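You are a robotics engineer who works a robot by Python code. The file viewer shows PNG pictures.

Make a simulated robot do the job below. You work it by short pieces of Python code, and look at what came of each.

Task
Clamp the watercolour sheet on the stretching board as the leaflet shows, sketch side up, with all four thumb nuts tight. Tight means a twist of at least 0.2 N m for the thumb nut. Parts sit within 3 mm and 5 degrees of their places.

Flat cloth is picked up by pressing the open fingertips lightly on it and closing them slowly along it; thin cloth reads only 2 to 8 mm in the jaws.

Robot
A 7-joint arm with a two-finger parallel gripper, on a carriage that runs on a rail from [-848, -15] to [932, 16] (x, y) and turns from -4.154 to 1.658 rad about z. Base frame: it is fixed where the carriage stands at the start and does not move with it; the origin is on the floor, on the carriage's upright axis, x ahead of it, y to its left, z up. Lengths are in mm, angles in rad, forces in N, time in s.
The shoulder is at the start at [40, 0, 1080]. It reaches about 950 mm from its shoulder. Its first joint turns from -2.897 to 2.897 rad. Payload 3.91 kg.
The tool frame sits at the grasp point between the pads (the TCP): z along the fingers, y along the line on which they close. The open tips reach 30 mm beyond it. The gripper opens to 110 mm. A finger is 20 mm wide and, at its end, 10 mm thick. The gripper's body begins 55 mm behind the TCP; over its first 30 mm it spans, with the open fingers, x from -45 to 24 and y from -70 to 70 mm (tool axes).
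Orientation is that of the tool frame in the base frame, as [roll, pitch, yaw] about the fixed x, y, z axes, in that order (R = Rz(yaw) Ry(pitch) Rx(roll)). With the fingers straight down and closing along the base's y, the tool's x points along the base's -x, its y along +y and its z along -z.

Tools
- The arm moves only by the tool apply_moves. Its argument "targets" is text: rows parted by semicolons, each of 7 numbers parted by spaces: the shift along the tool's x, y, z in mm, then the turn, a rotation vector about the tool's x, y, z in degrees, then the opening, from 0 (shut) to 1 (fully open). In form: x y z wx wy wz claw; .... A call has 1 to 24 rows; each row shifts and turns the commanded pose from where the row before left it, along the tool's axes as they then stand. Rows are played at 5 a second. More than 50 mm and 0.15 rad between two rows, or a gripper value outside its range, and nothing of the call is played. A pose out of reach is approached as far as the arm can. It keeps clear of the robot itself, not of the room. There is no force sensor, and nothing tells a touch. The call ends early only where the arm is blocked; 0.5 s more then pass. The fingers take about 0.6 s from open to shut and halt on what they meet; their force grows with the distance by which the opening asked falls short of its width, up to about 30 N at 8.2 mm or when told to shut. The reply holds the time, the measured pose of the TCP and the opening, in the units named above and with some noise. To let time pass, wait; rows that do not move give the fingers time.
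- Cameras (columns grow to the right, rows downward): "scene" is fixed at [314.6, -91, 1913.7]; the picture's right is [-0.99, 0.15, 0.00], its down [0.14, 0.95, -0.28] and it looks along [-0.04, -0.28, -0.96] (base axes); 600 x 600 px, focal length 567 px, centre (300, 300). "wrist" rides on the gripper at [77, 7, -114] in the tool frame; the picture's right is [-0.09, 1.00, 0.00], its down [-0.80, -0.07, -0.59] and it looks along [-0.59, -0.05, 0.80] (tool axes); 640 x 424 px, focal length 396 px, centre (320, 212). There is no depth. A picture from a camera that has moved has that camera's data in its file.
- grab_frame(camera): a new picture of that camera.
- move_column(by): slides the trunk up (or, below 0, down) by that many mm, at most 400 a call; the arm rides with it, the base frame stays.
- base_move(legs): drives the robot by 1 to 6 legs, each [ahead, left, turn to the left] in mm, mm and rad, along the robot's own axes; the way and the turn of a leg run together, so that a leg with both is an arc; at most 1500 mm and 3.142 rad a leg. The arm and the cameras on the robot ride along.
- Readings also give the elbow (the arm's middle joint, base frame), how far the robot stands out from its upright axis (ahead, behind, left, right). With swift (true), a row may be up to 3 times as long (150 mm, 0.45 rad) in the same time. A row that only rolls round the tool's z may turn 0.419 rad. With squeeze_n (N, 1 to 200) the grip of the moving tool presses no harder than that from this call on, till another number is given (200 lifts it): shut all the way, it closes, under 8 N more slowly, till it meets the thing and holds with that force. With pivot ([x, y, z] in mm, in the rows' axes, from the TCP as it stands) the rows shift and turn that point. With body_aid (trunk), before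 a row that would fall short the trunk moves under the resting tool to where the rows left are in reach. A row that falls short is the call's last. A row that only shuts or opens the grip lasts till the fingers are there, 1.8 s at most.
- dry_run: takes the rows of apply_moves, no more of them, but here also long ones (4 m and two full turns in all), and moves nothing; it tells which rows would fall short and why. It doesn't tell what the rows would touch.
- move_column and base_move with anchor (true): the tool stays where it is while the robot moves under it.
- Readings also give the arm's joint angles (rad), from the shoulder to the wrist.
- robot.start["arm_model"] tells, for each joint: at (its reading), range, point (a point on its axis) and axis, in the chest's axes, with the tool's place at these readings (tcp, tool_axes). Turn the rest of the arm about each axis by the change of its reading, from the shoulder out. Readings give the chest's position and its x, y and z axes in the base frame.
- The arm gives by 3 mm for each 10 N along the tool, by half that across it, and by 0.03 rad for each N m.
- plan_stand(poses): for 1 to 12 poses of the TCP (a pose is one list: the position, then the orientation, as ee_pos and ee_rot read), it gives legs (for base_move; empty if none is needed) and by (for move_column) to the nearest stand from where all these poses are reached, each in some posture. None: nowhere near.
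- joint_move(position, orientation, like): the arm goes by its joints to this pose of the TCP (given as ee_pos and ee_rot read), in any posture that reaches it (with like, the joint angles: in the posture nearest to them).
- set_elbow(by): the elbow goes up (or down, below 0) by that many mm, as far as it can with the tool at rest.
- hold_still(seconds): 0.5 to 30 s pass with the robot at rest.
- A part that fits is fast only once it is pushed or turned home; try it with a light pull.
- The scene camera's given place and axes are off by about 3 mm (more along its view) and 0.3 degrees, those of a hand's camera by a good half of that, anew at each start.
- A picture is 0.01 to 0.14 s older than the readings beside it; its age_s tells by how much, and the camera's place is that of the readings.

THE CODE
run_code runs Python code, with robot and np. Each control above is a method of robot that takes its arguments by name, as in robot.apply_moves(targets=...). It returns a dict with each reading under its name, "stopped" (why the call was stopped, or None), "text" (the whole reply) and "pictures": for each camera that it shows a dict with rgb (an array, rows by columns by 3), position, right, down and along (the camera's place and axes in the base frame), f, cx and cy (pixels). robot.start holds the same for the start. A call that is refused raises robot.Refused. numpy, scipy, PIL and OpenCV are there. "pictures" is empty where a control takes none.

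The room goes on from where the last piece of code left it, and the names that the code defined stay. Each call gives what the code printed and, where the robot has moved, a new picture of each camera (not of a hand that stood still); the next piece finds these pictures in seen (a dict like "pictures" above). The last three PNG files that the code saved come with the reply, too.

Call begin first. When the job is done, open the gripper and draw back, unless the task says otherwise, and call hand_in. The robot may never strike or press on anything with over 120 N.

Request:
begin()

```text
The code runs in /workdir/runs/start0.
time_s: 0.0
ee_pos: [462.0, 58.2, 1121.9]
ee_rot: [-3.141, 0.0, 3.141]
finger_gap: 110.0
joint angles: [-0.284, 0.129, -0.162, 1.901, 0.023, 1.114, 0.113]
elbow: [122.4, 18.3, 1449.3]
trunk travel left (down, up): [-525.0, 65.0]
robot x, y, heading: [-1.5, 2.5, 0.003]
stands out: [1144.0, 1060.0, 220.0, 209.0]
chest position: [-0.4, -0.3, 1080.1]
chest axes: [[1.0, 0.0, 0.0], [0.0, 1.0, 0.0], [0.0, 0.0, 1.0]]
at 0 s; pictures: scene, wrist
```

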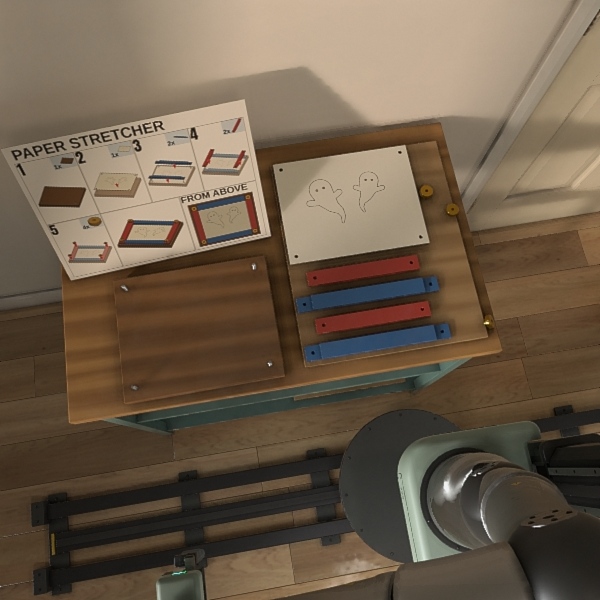

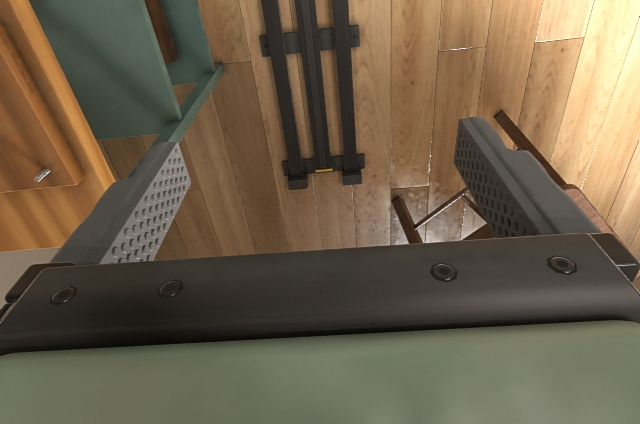

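```python
import numpy as np, cv2
from PIL import Image
s=robot.start
for k,v in s.items():
    if k!='pictures': print(k, v)
for k,p in s['pictures'].items():
    print(k,{a:b for a,b in p.items() if a!='rgb'})
im=s['pictures']['scene']['rgb']
Image.fromarray(im[90:290,0:290]).resize((1450,1000),Image.LANCZOS).save('a.png')
Image.fromarray(im[120:380,260:520]).resize((1200,1200),Image.LANCZOS).save('b.png')
```

```text
stopped None
text time_s: 0.0
ee_pos: [462.0, 58.2, 1121.9]
ee_rot: [-3.141, 0.0, 3.141]
finger_gap: 110.0
joint angles: [-0.284, 0.129, -0.162, 1.901, 0.023, 1.114, 0.113]
elbow: [122.4, 18.3, 1449.3]
trunk travel left (down, up): [-525.0, 65.0]
robot x, y, heading: [-1.5, 2.5, 0.003]
stands out: [1144.0, 1060.0, 220.0, 209.0]
chest position: [-0.4, -0.3, 1080.1]
chest axes: [[1.0, 0.0, 0.0], [0.0, 1.0, 0.0], [0.0, 0.0, 1.0]]
time_s 0.0
ee_pos [462.0, 58.2, 1121.9]
ee_rot [-3.141, 0.0, 3.141]
finger_gap 110.0
joint angles [-0.284, 0.129, -0.162, 1.901, 0.023, 1.114, 0.113]
elbow [122.4, 18.3, 1449.3]
trunk travel left (down, up) [-525.0, 65.0]
robot x, y, heading [-1.5, 2.5, 0.003]
stands out [1144.0, 1060.0, 220.0, 209.0]
chest position [-0.4, -0.3, 1080.1]
chest axes [[1.0, 0.0, 0.0], [0.0, 1.0, 0.0], [0.0, 0.0, 1.0]]
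arm_model {'at': [-0.28536, 0.1295, -0.16232, 1.90084, 0.02339, 1.11317, 0.11397], 'range': [[-2.86234, 2.86234], [-1.46608, 2.05949], [-2.56563, 2.56563], [0.03491, 2.56563], [-2.86234, 2.86234], [-2.00713, 2.00713], [-3.00197, 3.00197]], 'point': [[40.0, 0.0, -160.0], [40.0, 0.0, 0.0], [54.1, 4.1, 113.0], [124.3, 18.4, 372.0], [243.5, 32.9, 355.0], [461.6, 57.9, 246.8], [461.6, 57.9, 176.8]], 'axis': [[0.0, 0.0, -1.0], [-0.2814, 0.9596, 0.0], [0.124, 0.0364, 0.9916], [-0.124, 0.9921, -0.0209], [0.8912, 0.1021, -0.442], [-0.1138, 0.9935, 0.0001], [-0.0001, 0.0001, -1.0]], 'slides': [False, False, False, False, False, False, False], 'tcp': [461.6, 57.9, 41.8], 'tool_axes': [[-1.0, -0.0001, 0.0001], [-0.0001, 1.0, 0.0001], [-0.0001, 0.0001, -1.0]]}
scene {'position': array([ 314.6,  -91. , 1913.7]), 'right': array([-0.9889,  0.1488,  0.    ]), 'down': array([ 0.1428,  0.9486, -0.2825]), 'along': array([-0.042 , -0.2793, -0.9593]), 'f': 567.4, 'cx': 300.0, 'cy': 300.0, 'age_s': 0.018}
wrist {'position': array([ 384.1,   64.3, 1236.7]), 'right': array([8.820e-02, 9.961e-01, 5.000e-04]), 'down': array([ 0.8019, -0.0713,  0.5932]), 'along': array([ 0.5909, -0.0519, -0.8051]), 'f': 396.3, 'cx': 320.0, 'cy': 212.0, 'age_s': 0.04}
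at 0 s; pictures: a.png, b.png
```

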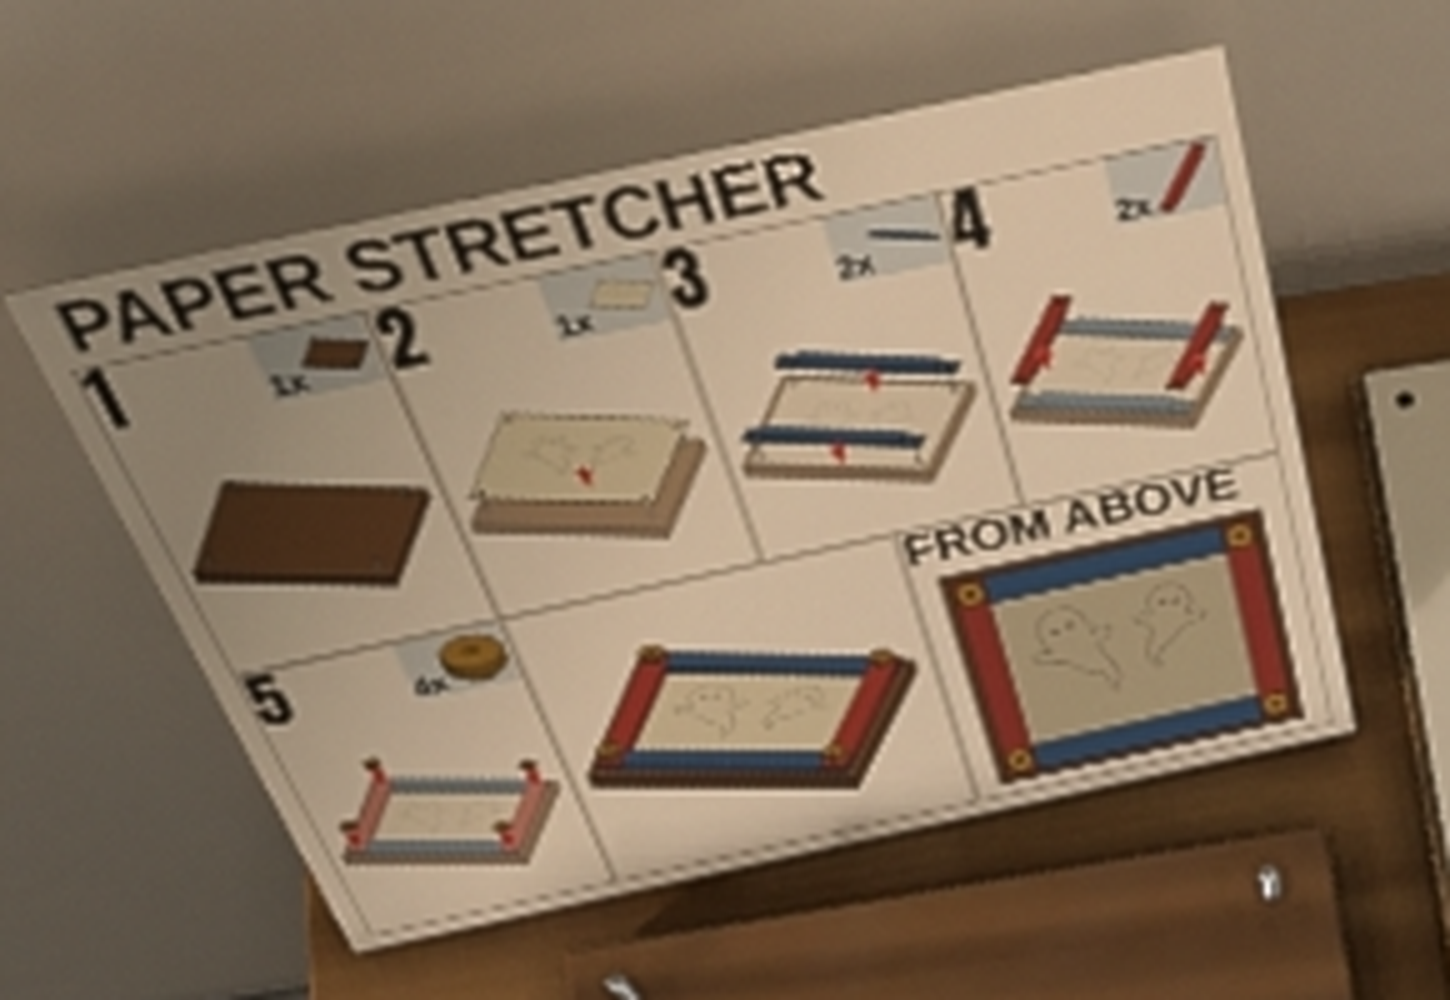

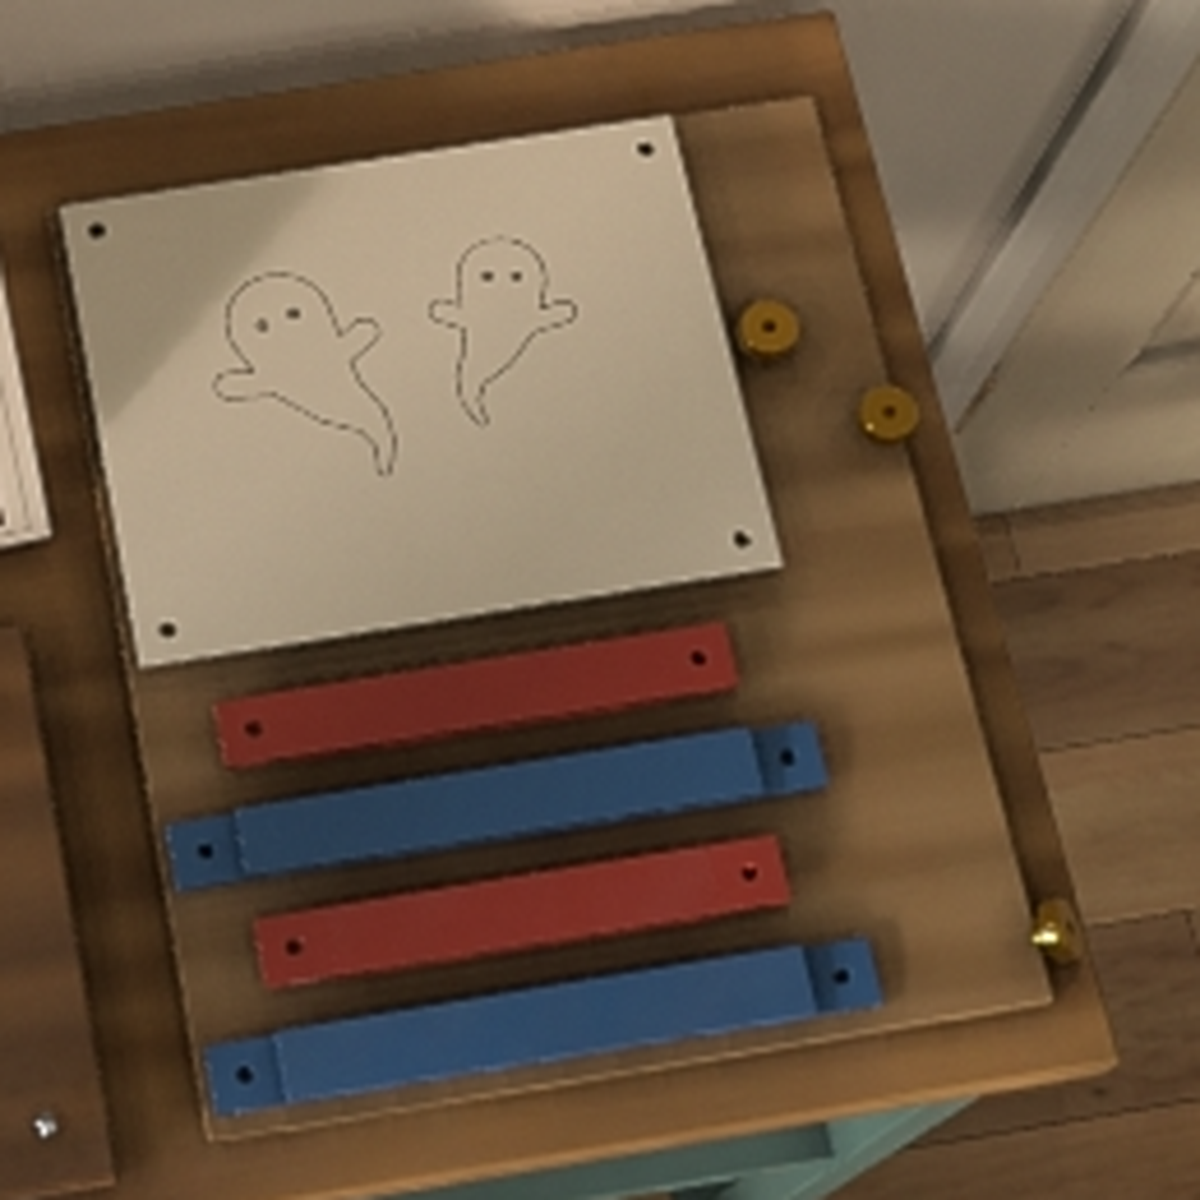

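```python
Image.fromarray(im).resize((1500,1500),Image.LANCZOS).save('a.png')
Image.fromarray(im[280:370,450:540]).resize((900,900),Image.LANCZOS).save('b.png')
Image.fromarray(im[240:440,50:310]).resize((1300,1000),Image.LANCZOS).save('c.png')
```

```text
at 0 s; pictures: a.png, b.png, c.png
```

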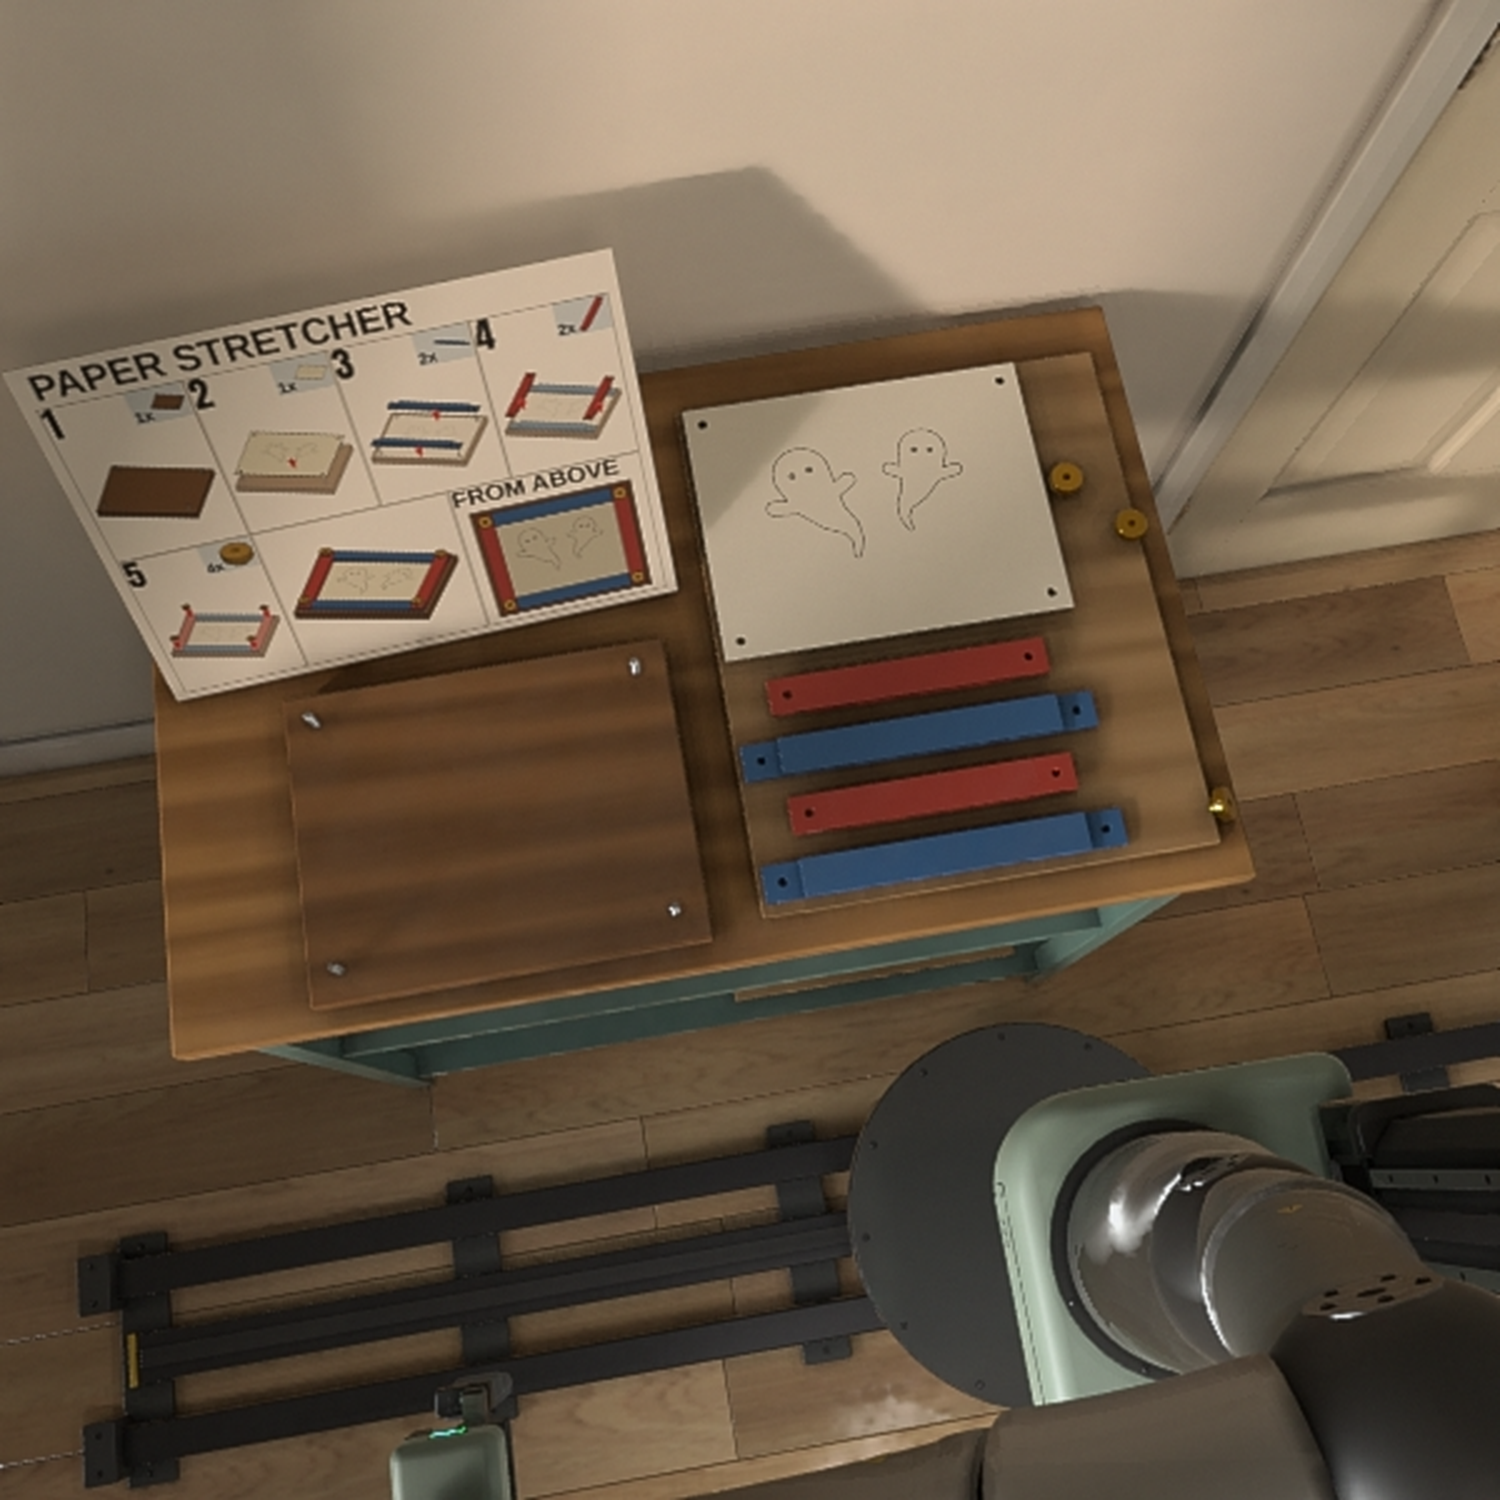

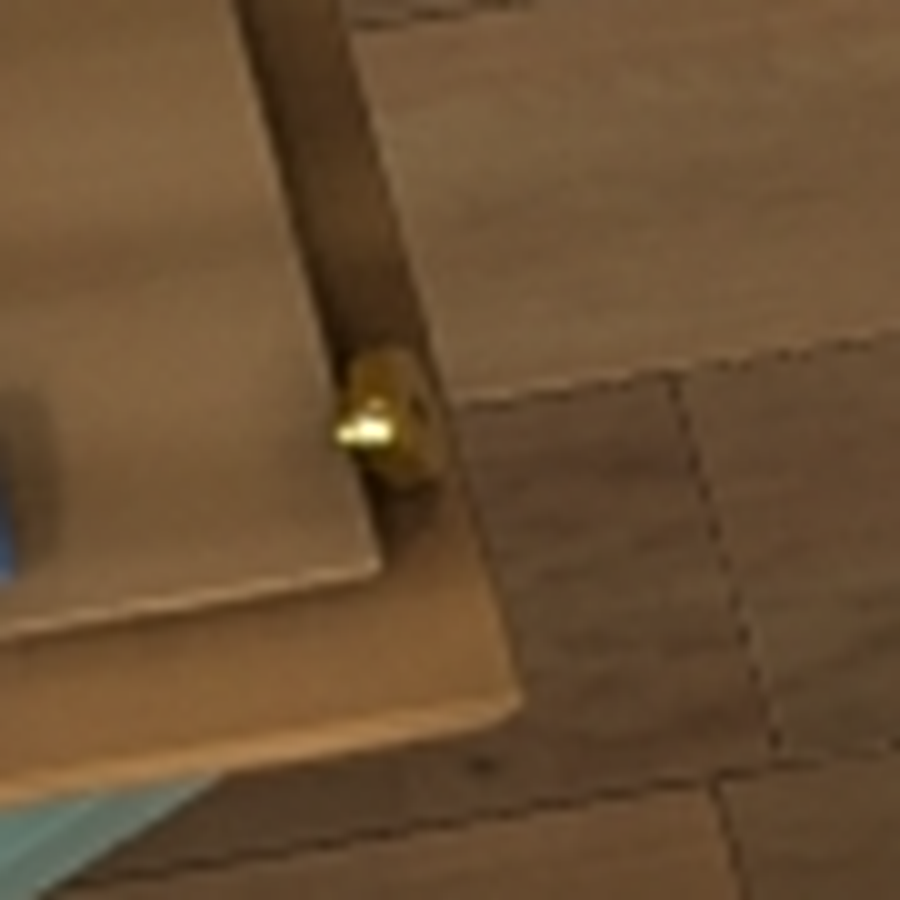

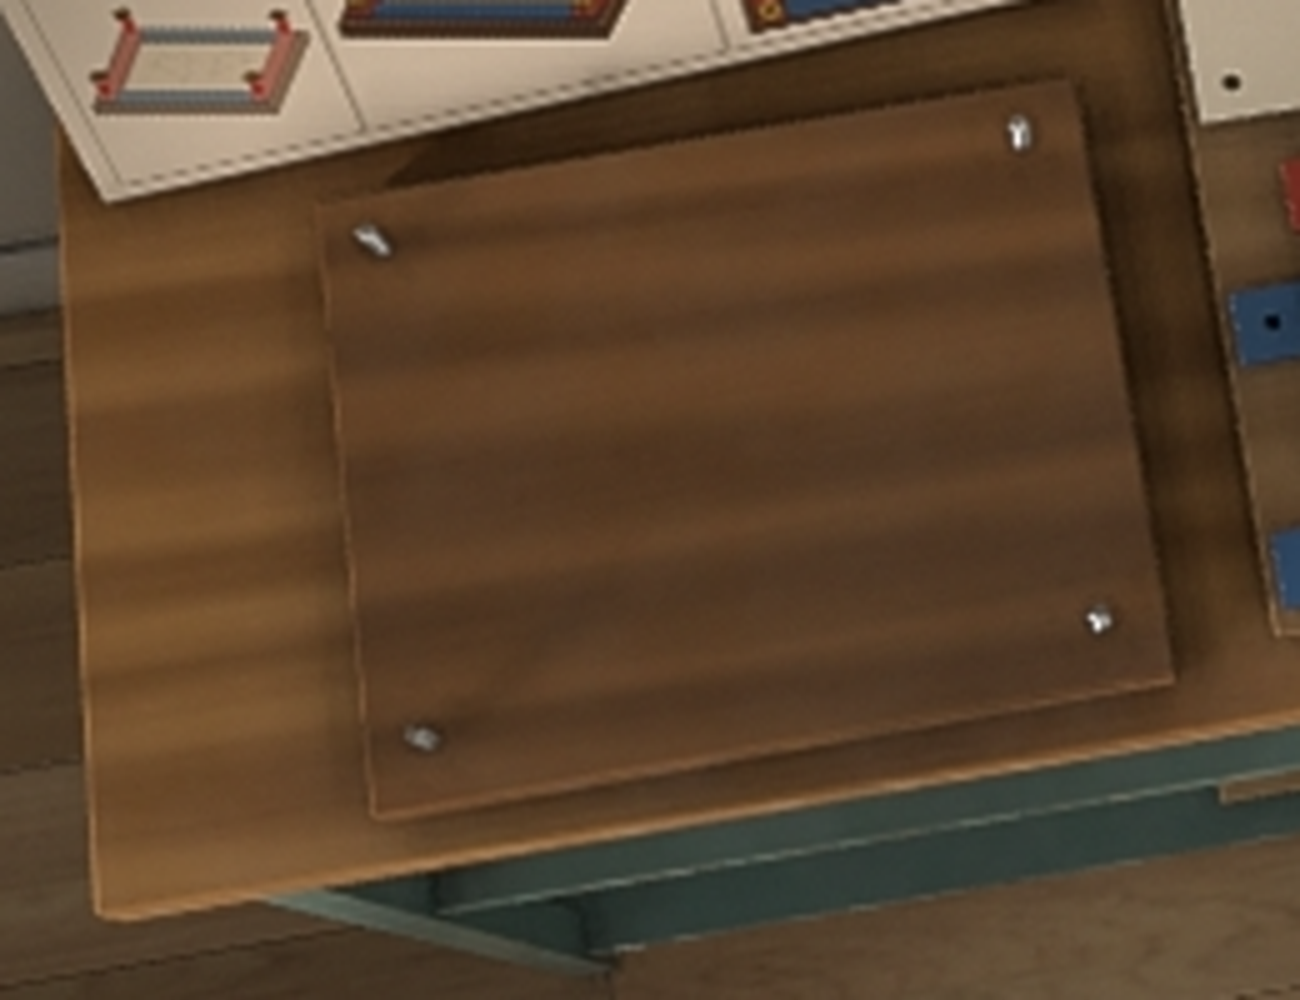

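```python
from scipy.spatial.transform import Rotation as Rot
np.set_printoptions(precision=2,suppress=True,linewidth=160)
def ray(p,u,v):
    d=np.array(p['along'])+np.array(p['right'])*(u-p['cx'])/p['f']+np.array(p['down'])*(v-p['cy'])/p['f']
    return np.array(p['position'],float), d/np.linalg.norm(d)
def onz(p,u,v,z):
    o,d=ray(p,u,v); return o+d*(z-o[2])/d[2]
def proj(p,X):
    d=np.array(X,float)-p['position']; a=d@p['along']
    return np.array([p['cx']+p['f']*(d@p['right'])/a, p['cy']+p['f']*(d@p['down'])/a])
def tri(obs):
    A=np.zeros((3,3));b=np.zeros(3)
    for p,u,v in obs:
        o,d=ray(p,u,v);M=np.eye(3)-np.outer(d,d);A+=M;b+=M@o
    X=np.linalg.solve(A,b)
    return X,[np.round(proj(p,X)-[u,v],1) for p,u,v in obs]
S0=s['pictures']['scene'];W0=s['pictures']['wrist']
print(tri([(S0,135.5,388),(W0,37,179)]))
print(tri([(S0,125,403),(W0,79,183)]))
for n,(u,v) in dict(tl=(62,270),bl=(69,423),br=(501,351),tr=(441,123),leafbl=(71,280),leafbr=(271,237),nut1=(426.5,191),nut2=(452.5,209),nut3=(488,322)).items():
    print(n,onz(S0,u,v,800),onz(S0,u,v,900))
```

```text
(array([ 595.14, -277.68,  850.13]), [array([ 1.2, -0.6]), array([1.5, 1.8])])
(array([ 625.2 , -258.6 ,  815.44]), [array([ 1.7, -0.9]), array([2. , 2.3])])
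tl [ 745.35 -553.14  800.  ] [ 706.67 -511.64  900.  ]
bl [ 741.9 -237.5  800. ] [ 703.53 -224.34  900.  ]
br [-114.6  -250.84  800.  ] [ -76.06 -236.49  900.  ]
tr [-110.2  -779.08  800.  ] [ -72.05 -717.29  900.  ]
leafbl [ 727.64 -528.33  800.  ] [ 690.55 -489.06  900.  ]
leafbr [ 305.82 -561.75  800.  ] [ 306.61 -519.48  900.  ]
nut1 [ -42.15 -618.12  800.  ] [ -10.11 -570.79  900.  ]
nut2 [ -88.34 -567.97  800.  ] [ -52.16 -525.15  900.  ]
nut3 [-103.35 -312.78  800.  ] [ -65.83 -292.87  900.  ]
at 0 s; pictures: none, as the robot has not moved
```

```python
r=robot.base_move(legs=[[280,4.9,0],[0,0,-1.5708]])
print(r['text'])
```

```text
time_s: 5.8
ee_pos: [335.9, -456.4, 1122.1]
ee_rot: [-3.141, 0.002, 1.568]
finger_gap: 110.0
joint angles: [-0.284, 0.129, -0.162, 1.901, 0.024, 1.114, 0.113]
elbow: [295.2, -117.9, 1453.1]
trunk travel left (down, up): [-525.0, 65.0]
robot x, y, heading: [280.4, 5.2, -1.571]
stands out: [507.0, 209.0, 866.0, 1338.0]
chest position: [278.4, 5.3, 1079.3]
chest axes: [[-0.0013, -1.0, 0.0], [1.0, -0.0013, 0.0], [0.0, 0.0, 1.0]]
at 6 s; pictures: scene, wrist
```

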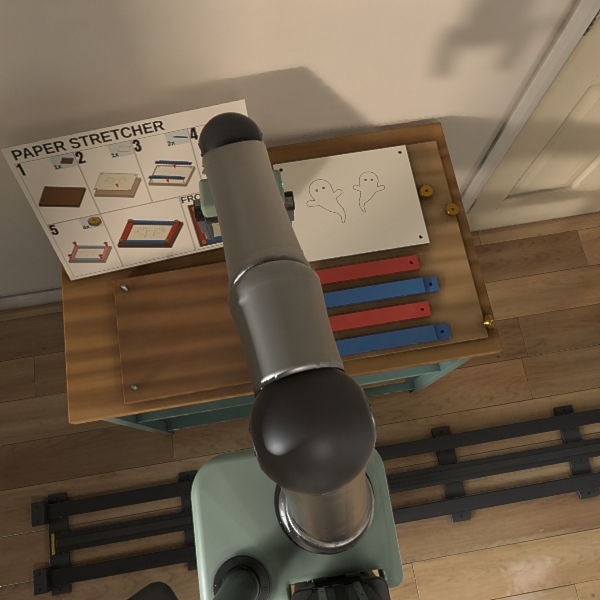

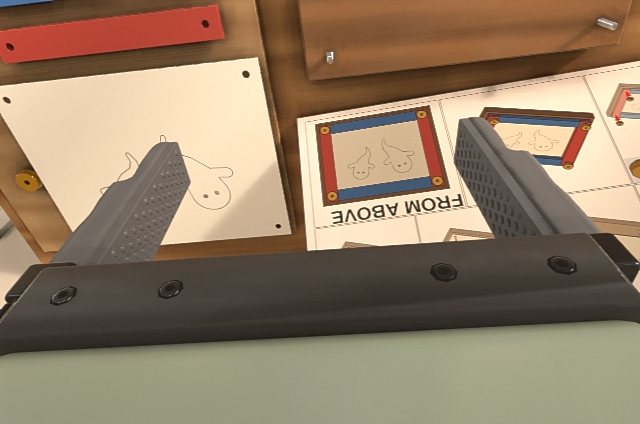

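```python
class St: pass
C=St()
def upd(r):
    C.r=r; C.p=np.array(r['ee_pos'],float); C.R=Rot.from_euler('xyz',r['ee_rot']).as_matrix(); C.gap=r['finger_gap']; C.q=np.array(r['joint angles'])
    if r.get('stopped'): print('STOPPED:',r['stopped'])
    return r
upd(r); C.cp=C.p.copy(); C.cR=C.R.copy(); C.claw=1.0
def Rd(yaw=0,tilt=0,roll=0):
    # yaw 0: fingers down, tool x = +y (camera on the robot's side), closing along base x. yaw about base z (deg, ccw from above). tilt about tool y, roll about tool x
    R0=np.array([[0,1,0],[1,0,0],[0,0,-1.]])
    return Rot.from_euler('z',yaw,degrees=True).as_matrix()@R0@Rot.from_euler('y',tilt,degrees=True).as_matrix()@Rot.from_euler('x',roll,degrees=True).as_matrix()
def mkrows(p0,R0,p1,R1,c0,c1,step=45,ang=8):
    rv=Rot.from_matrix(R0.T@R1).as_rotvec()
    n=int(max(1,np.ceil(np.linalg.norm(p1-p0)/step-1e-6),np.ceil(np.degrees(np.linalg.norm(rv))/ang-1e-6)))
    rows=[];R=R0.copy()
    for i in range(n):
        d=R.T@((p1-p0)/n); w=np.degrees(rv/n)
        rows.append([*d,*w,c0+(c1-c0)*(i+1)/n]); R=R@Rot.from_rotvec(rv/n).as_matrix()
    return rows
def fmt(rows): return '; '.join(' '.join('%.4f'%x for x in r) for r in rows)
def play(rows,**kw):
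    for i in range(0,len(rows),24):
        ch=rows[i:i+24]
        r=upd(robot.apply_moves(targets=fmt(ch),**kw))
        for x in ch:
            C.cp=C.cp+C.cR@np.array(x[:3]); C.cR=C.cR@Rot.from_rotvec(np.radians(x[3:6])).as_matrix(); C.claw=x[6]
        if r.get('stopped'):
            print(r['text']); C.cp=C.p.copy(); C.cR=C.R.copy(); return r
    return r
def go(p=None,R=None,claw=None,step=45,ang=8,**kw):
    p=C.cp if p is None else np.array(p,float); R=C.cR if R is None else R; claw=C.claw if claw is None else claw
    return play(mkrows(C.cp,C.cR,p,R,claw,claw,step,ang),**kw)
def err():
    return C.p-C.cp, np.degrees(Rot.from_matrix(C.R@C.cR.T).as_rotvec())
def show():
    e=err(); print('t',C.r['time_s'],'p',C.p,'cmd',C.cp,'err',e[0],e[1],'gap',C.gap,'q',C.q)
def snap(cam='wrist'):
    r=robot.grab_frame(camera=cam); 
    return r['pictures'][cam]
def save(p,name,box=None,k=2,rot=False):
    a=p['rgb'] if isinstance(p,dict) else p
    if box: a=a[max(box[1],0):box[3],max(box[0],0):box[2]]
    I=Image.fromarray(a); I=I.resize((int(I.width*k),int(I.height*k)),Image.LANCZOS)
    if rot: I=I.rotate(180)
    I.save(name)
Wa=seen['wrist']
print(robot.dry_run(targets=fmt(mkrows(C.cp,C.cR,np.array([50,-330,1080.]),Rd(0),1,1)))['text'])
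r=go([50,-330,1080],Rd(0)); show(); print(r['text']); print(r['pictures'].keys())
Wb=snap(); save(Wb,'a.png',(0,0,640,280),2.2)
```

```text
every row is in reach
t 7.7 p [  48.9 -327.7 1079.9] cmd [  50. -330. 1080.] err [-1.1  2.3 -0.1] [-0.   -0.21 -0.05] gap 110.0 q [ 0.15  0.05 -0.52  2.13  0.04  0.97 -0.7 ]
time_s: 7.7
ee_pos: [48.9, -327.7, 1079.9]
ee_rot: [3.138, 0.0, 1.57]
finger_gap: 110.0
joint angles: [0.152, 0.051, -0.524, 2.129, 0.035, 0.969, -0.696]
elbow: [251.4, -81.7, 1457.5]
joints allow a turn about the tool's z of: [3.665, -2.269]
trunk travel left (down, up): [-525.0, 65.0]
robot x, y, heading: [280.4, 5.2, -1.571]
stands out: [392.0, 209.0, 866.0, 1338.0]
chest position: [278.5, 5.4, 1079.3]
chest axes: [[-0.0014, -1.0, 0.0001], [1.0, -0.0014, -0.0001], [0.0001, 0.0001, 1.0]]
dict_keys([])
at 8 s; pictures: scene, wrist, a.png
```

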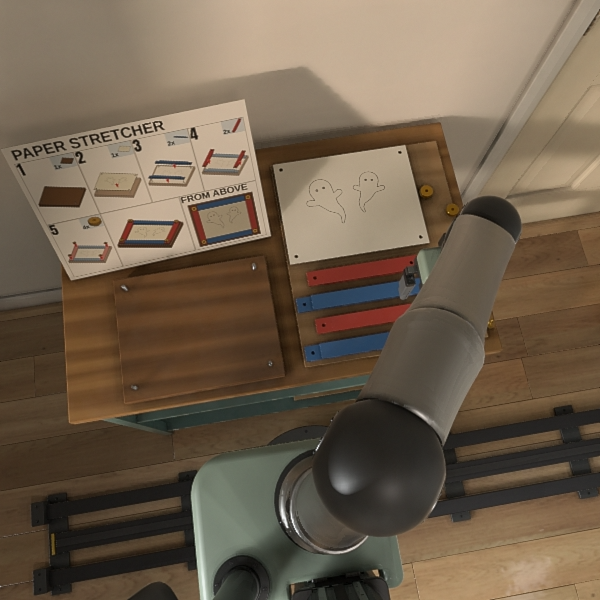

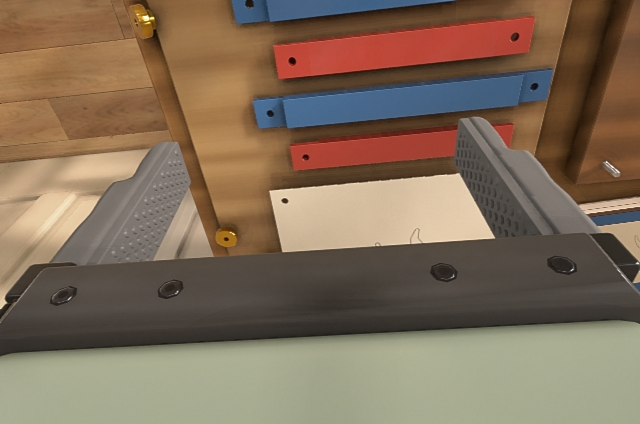

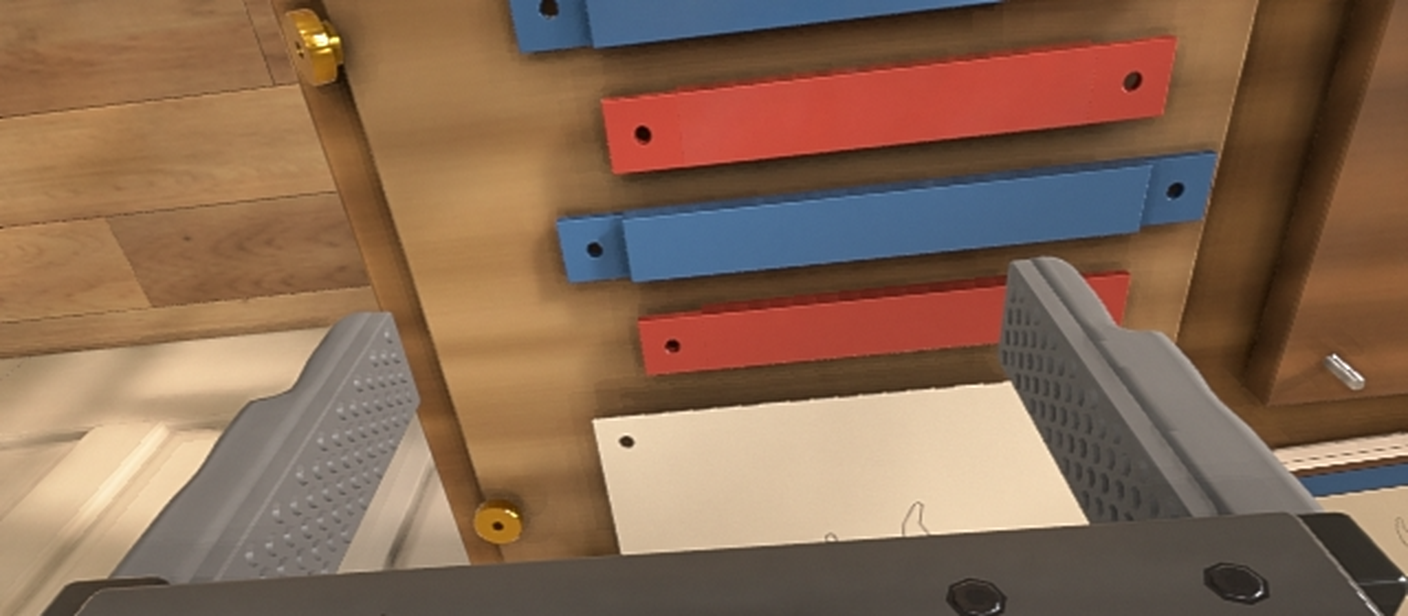

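```python
r=go([20,-520,1060],Rd(0)); show()
Wc=snap(); save(Wc,'a.png',(0,0,640,280),2.2)
r=go([20,-400,980],Rd(0,tilt=-15)); show()
Wd=snap(); save(Wd,'b.png',(0,0,640,280),2.2)
```

```text
t 9.2 p [  21.8 -521.5 1059.1] cmd [  20. -520. 1060.] err [ 1.8 -1.5 -0.9] [ 0.23 -0.03 -0.1 ] gap 110.0 q [ 0.19  0.53 -0.42  1.55  0.23  1.11 -0.65]
t 10.4 p [  18.9 -399.3  980. ] cmd [  20. -400.  980.] err [-1.1  0.7 -0. ] [0.27 0.14 0.03] gap 110.0 q [ 0.4   0.31 -0.33  2.16  0.52  0.55 -1.14]
at 10 s; pictures: scene, wrist, a.png, b.png
```

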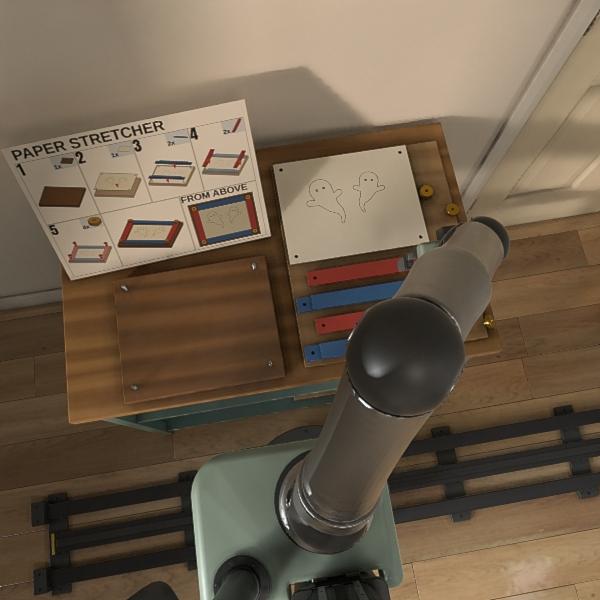

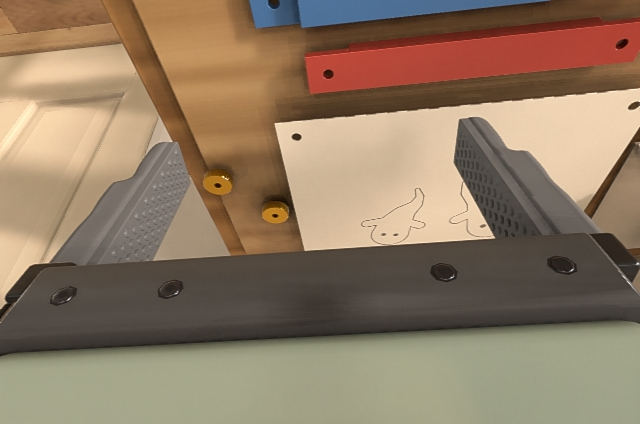

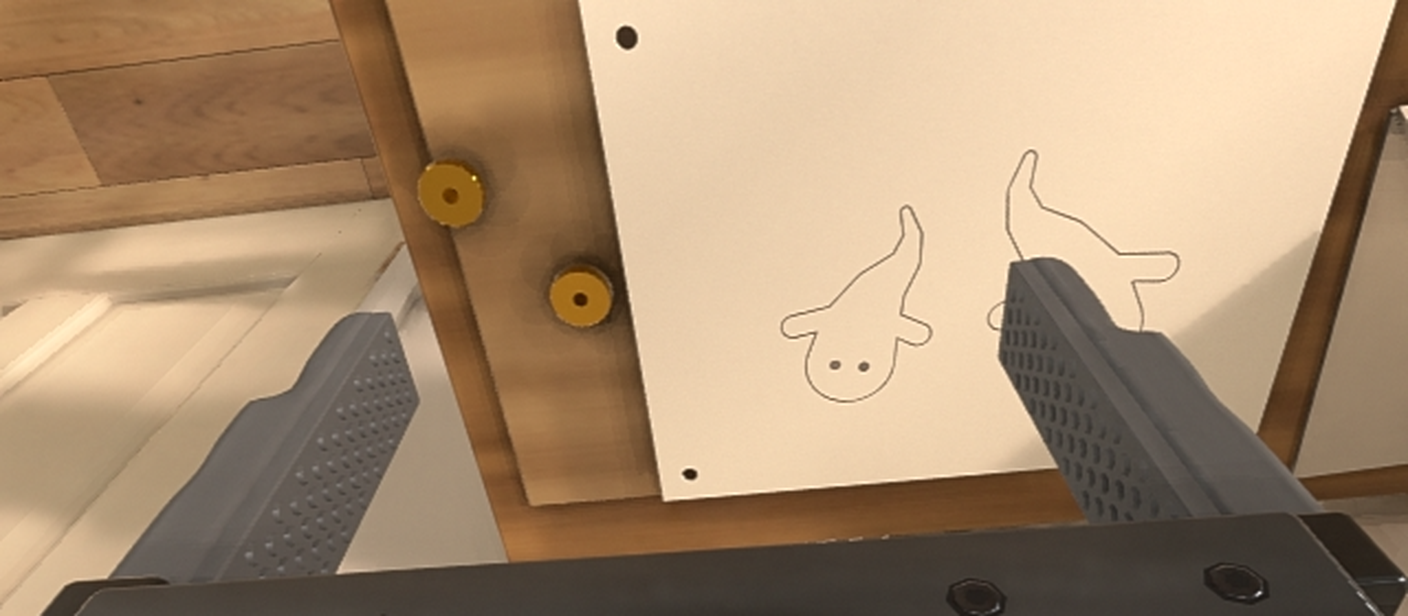

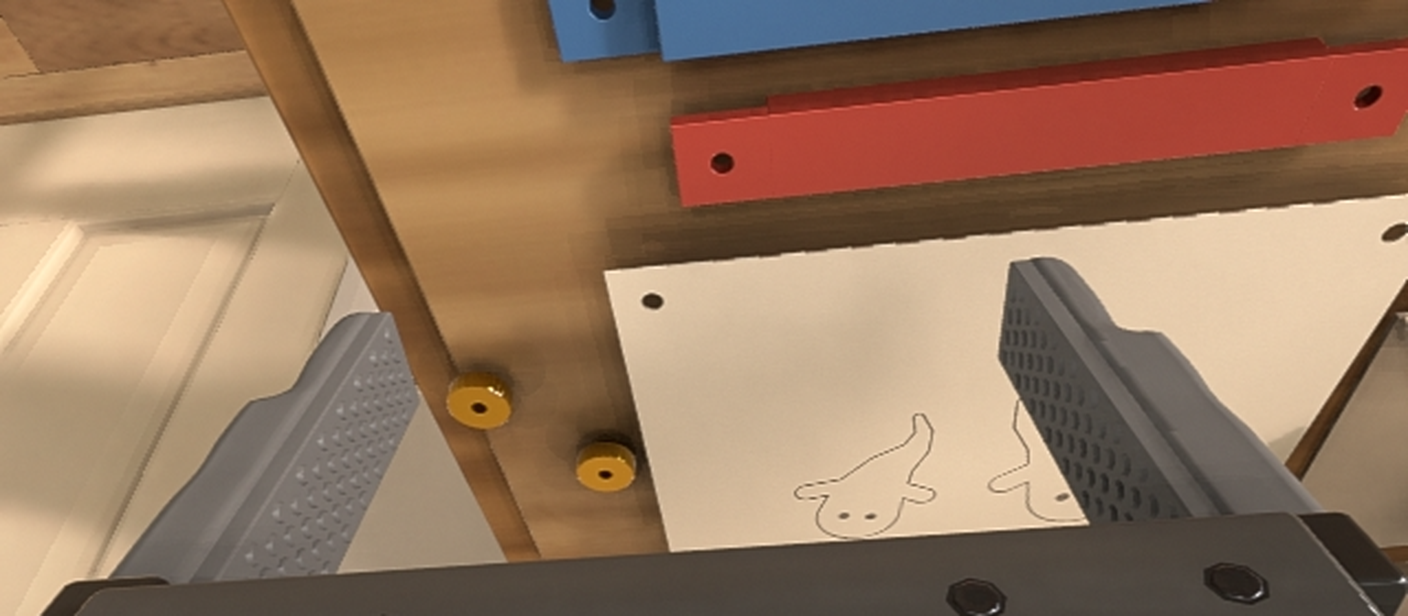

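```python
k=2.2
print('nut1',tri([(Wc,580/k,299/k),(Wd,605/k,474/k),(S0,426.6,190.7)]))
print('nut2',tri([(Wc,450/k,195/k),(Wd,479/k,407/k),(S0,452.6,209.3)]))
print('hole',tri([(Wc,626.5/k,37/k),(Wd,652/k,301/k),(S0,420.6,236.9),(Wb,626.5/k,441.5/k)]))
print('red hole',tri([(Wd,722/k,162/k),(S0,411.3,262.5),(Wb,672.5/k,345.5/k)]))
print('blue hole',tri([(Wd,602/k,6/k),(S0,430.4,284),(Wb,595/k,249/k)]))
save(Wc,'a.png',(170,50,310,170),8);save(Wd,'b.png',(180,150,320,240),8)
```

```text
nut1 (array([ -39.79, -610.07,  818.15]), [array([1.5, 0.6]), array([ 1.4, -0.9]), array([ 1.4, -0.1])])
nut2 (array([ -84.31, -558.38,  819.58]), [array([1.8, 0.4]), array([ 1.5, -0.3]), array([1.4, 0. ])])
hole (array([  -4.67, -506.74,  821.48]), [array([0.6, 1.4]), array([ 1. , -0.7]), array([ 1.8, -0.2]), array([ 1.9, -0.8])])
red hole (array([  23.94, -460.3 ,  807.85]), [array([-0.2, -1.3]), array([ 0.9, -0.8]), array([ 1.7, -0.7])])
blue hole (array([  -9.27, -413.02,  792.35]), [array([-0.4, -1.8]), array([ 0.6, -0.8]), array([ 1.5, -0.6])])
at 10 s; pictures: a.png, b.png
```

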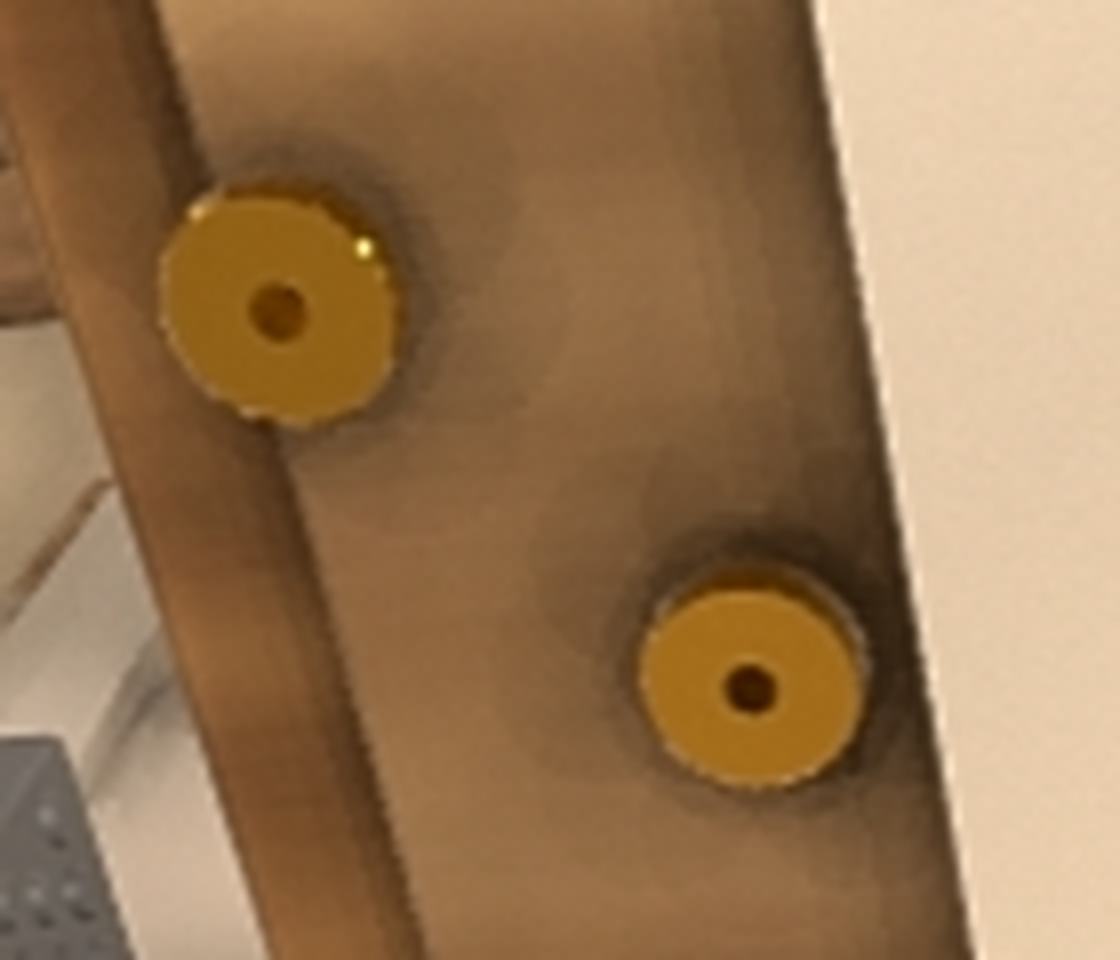

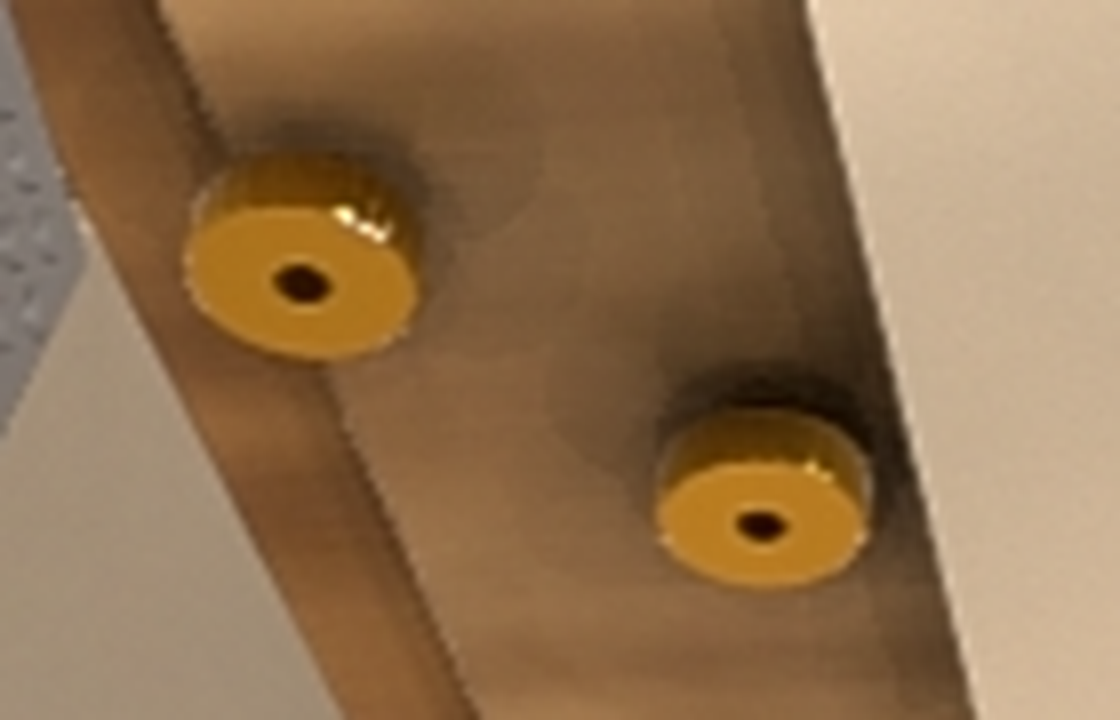

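```python
T=np.array([30,-400,890.]);R=Rd(0,tilt=-45)
print(robot.dry_run(targets=fmt(mkrows(C.cp,C.cR,T,R,1,1)))['text'])
r=go(T,R); show()
We=snap(); print(We['position']); save(We,'a.png',(0,0,640,280),2.2,rot=True)
```

```text
every row is in reach
t 11.7 p [  29.8 -400.9  890.7] cmd [  30. -400.  890.] err [-0.2 -0.9  0.7] [ 0.14 -0.15 -0.01] gap 110.0 q [ 0.89  0.56  0.06  2.41  2.15  0.65 -2.95]
[  35.5 -266.   917.6]
at 12 s; pictures: scene, wrist, a.png
```

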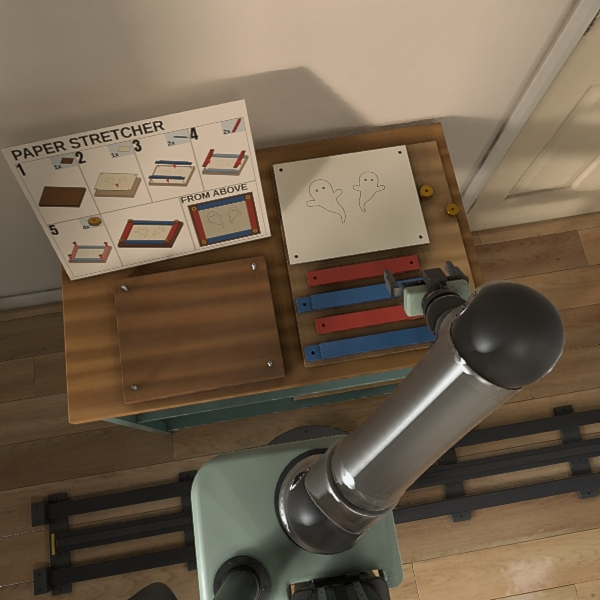

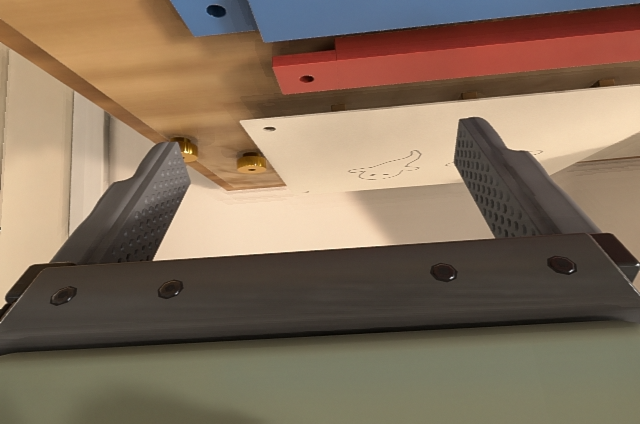

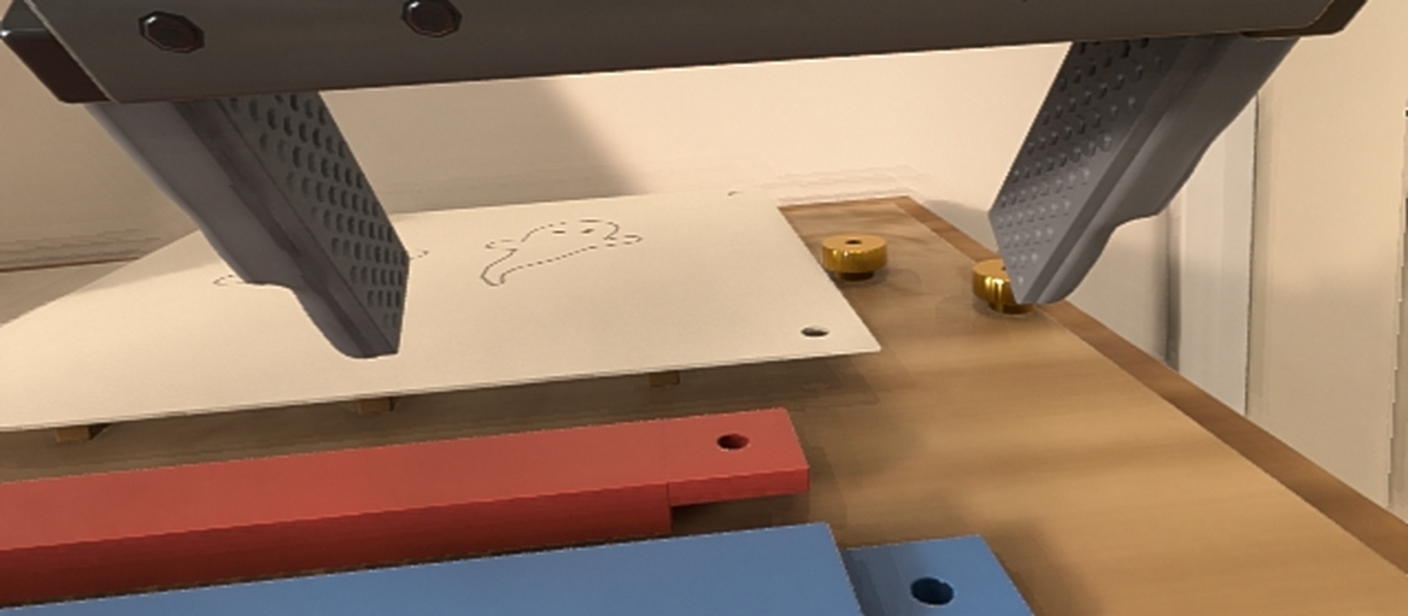

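```python
r=go([20,-400,1020],Rd(0,tilt=0)); show()
T=np.array([-180,-380,1020.]);R=Rd(0,tilt=5)
print(robot.dry_run(targets=fmt(mkrows(C.cp,C.cR,T,R,1,1)))['text'])
r=go(T,R); show()
Wf=snap(); print(Wf['position']); save(Wf,'a.png',(0,0,640,280),2.2,rot=True)
r=go([-180,-200,1020],Rd(0,tilt=15)); show()
Wg=snap(); print(Wg['position']); save(Wg,'b.png',(0,0,640,280),2.2,rot=True)
```

```text
t 13.5 p [  17.9 -400.1 1020.3] cmd [  20. -400. 1020.] err [-2.1 -0.1  0.3] [0.06 0.26 0.24] gap 110.0 q [ 0.27  0.33 -0.41  1.98  0.16  0.87 -0.77]
every row is in reach
t 15.0 p [-180.5 -380.1 1018.4] cmd [-180. -380. 1020.] err [-0.5 -0.1 -1.6] [0.1  0.09 0.25] gap 110.0 q [ 0.62  0.66 -0.42  1.46  0.2   1.12 -1.06]
[-173.3 -314.6 1139.7]
t 16.3 p [-185.2 -200.7 1019.7] cmd [-180. -200. 1020.] err [-5.2 -0.7 -0.3] [-0.16 -0.09  0.1 ] gap 110.0 q [ 0.72  0.5  -0.53  1.77  0.01  1.02 -1.22]
[-177.  -155.5 1149.8]
at 16 s; pictures: scene, wrist, a.png, b.png
```

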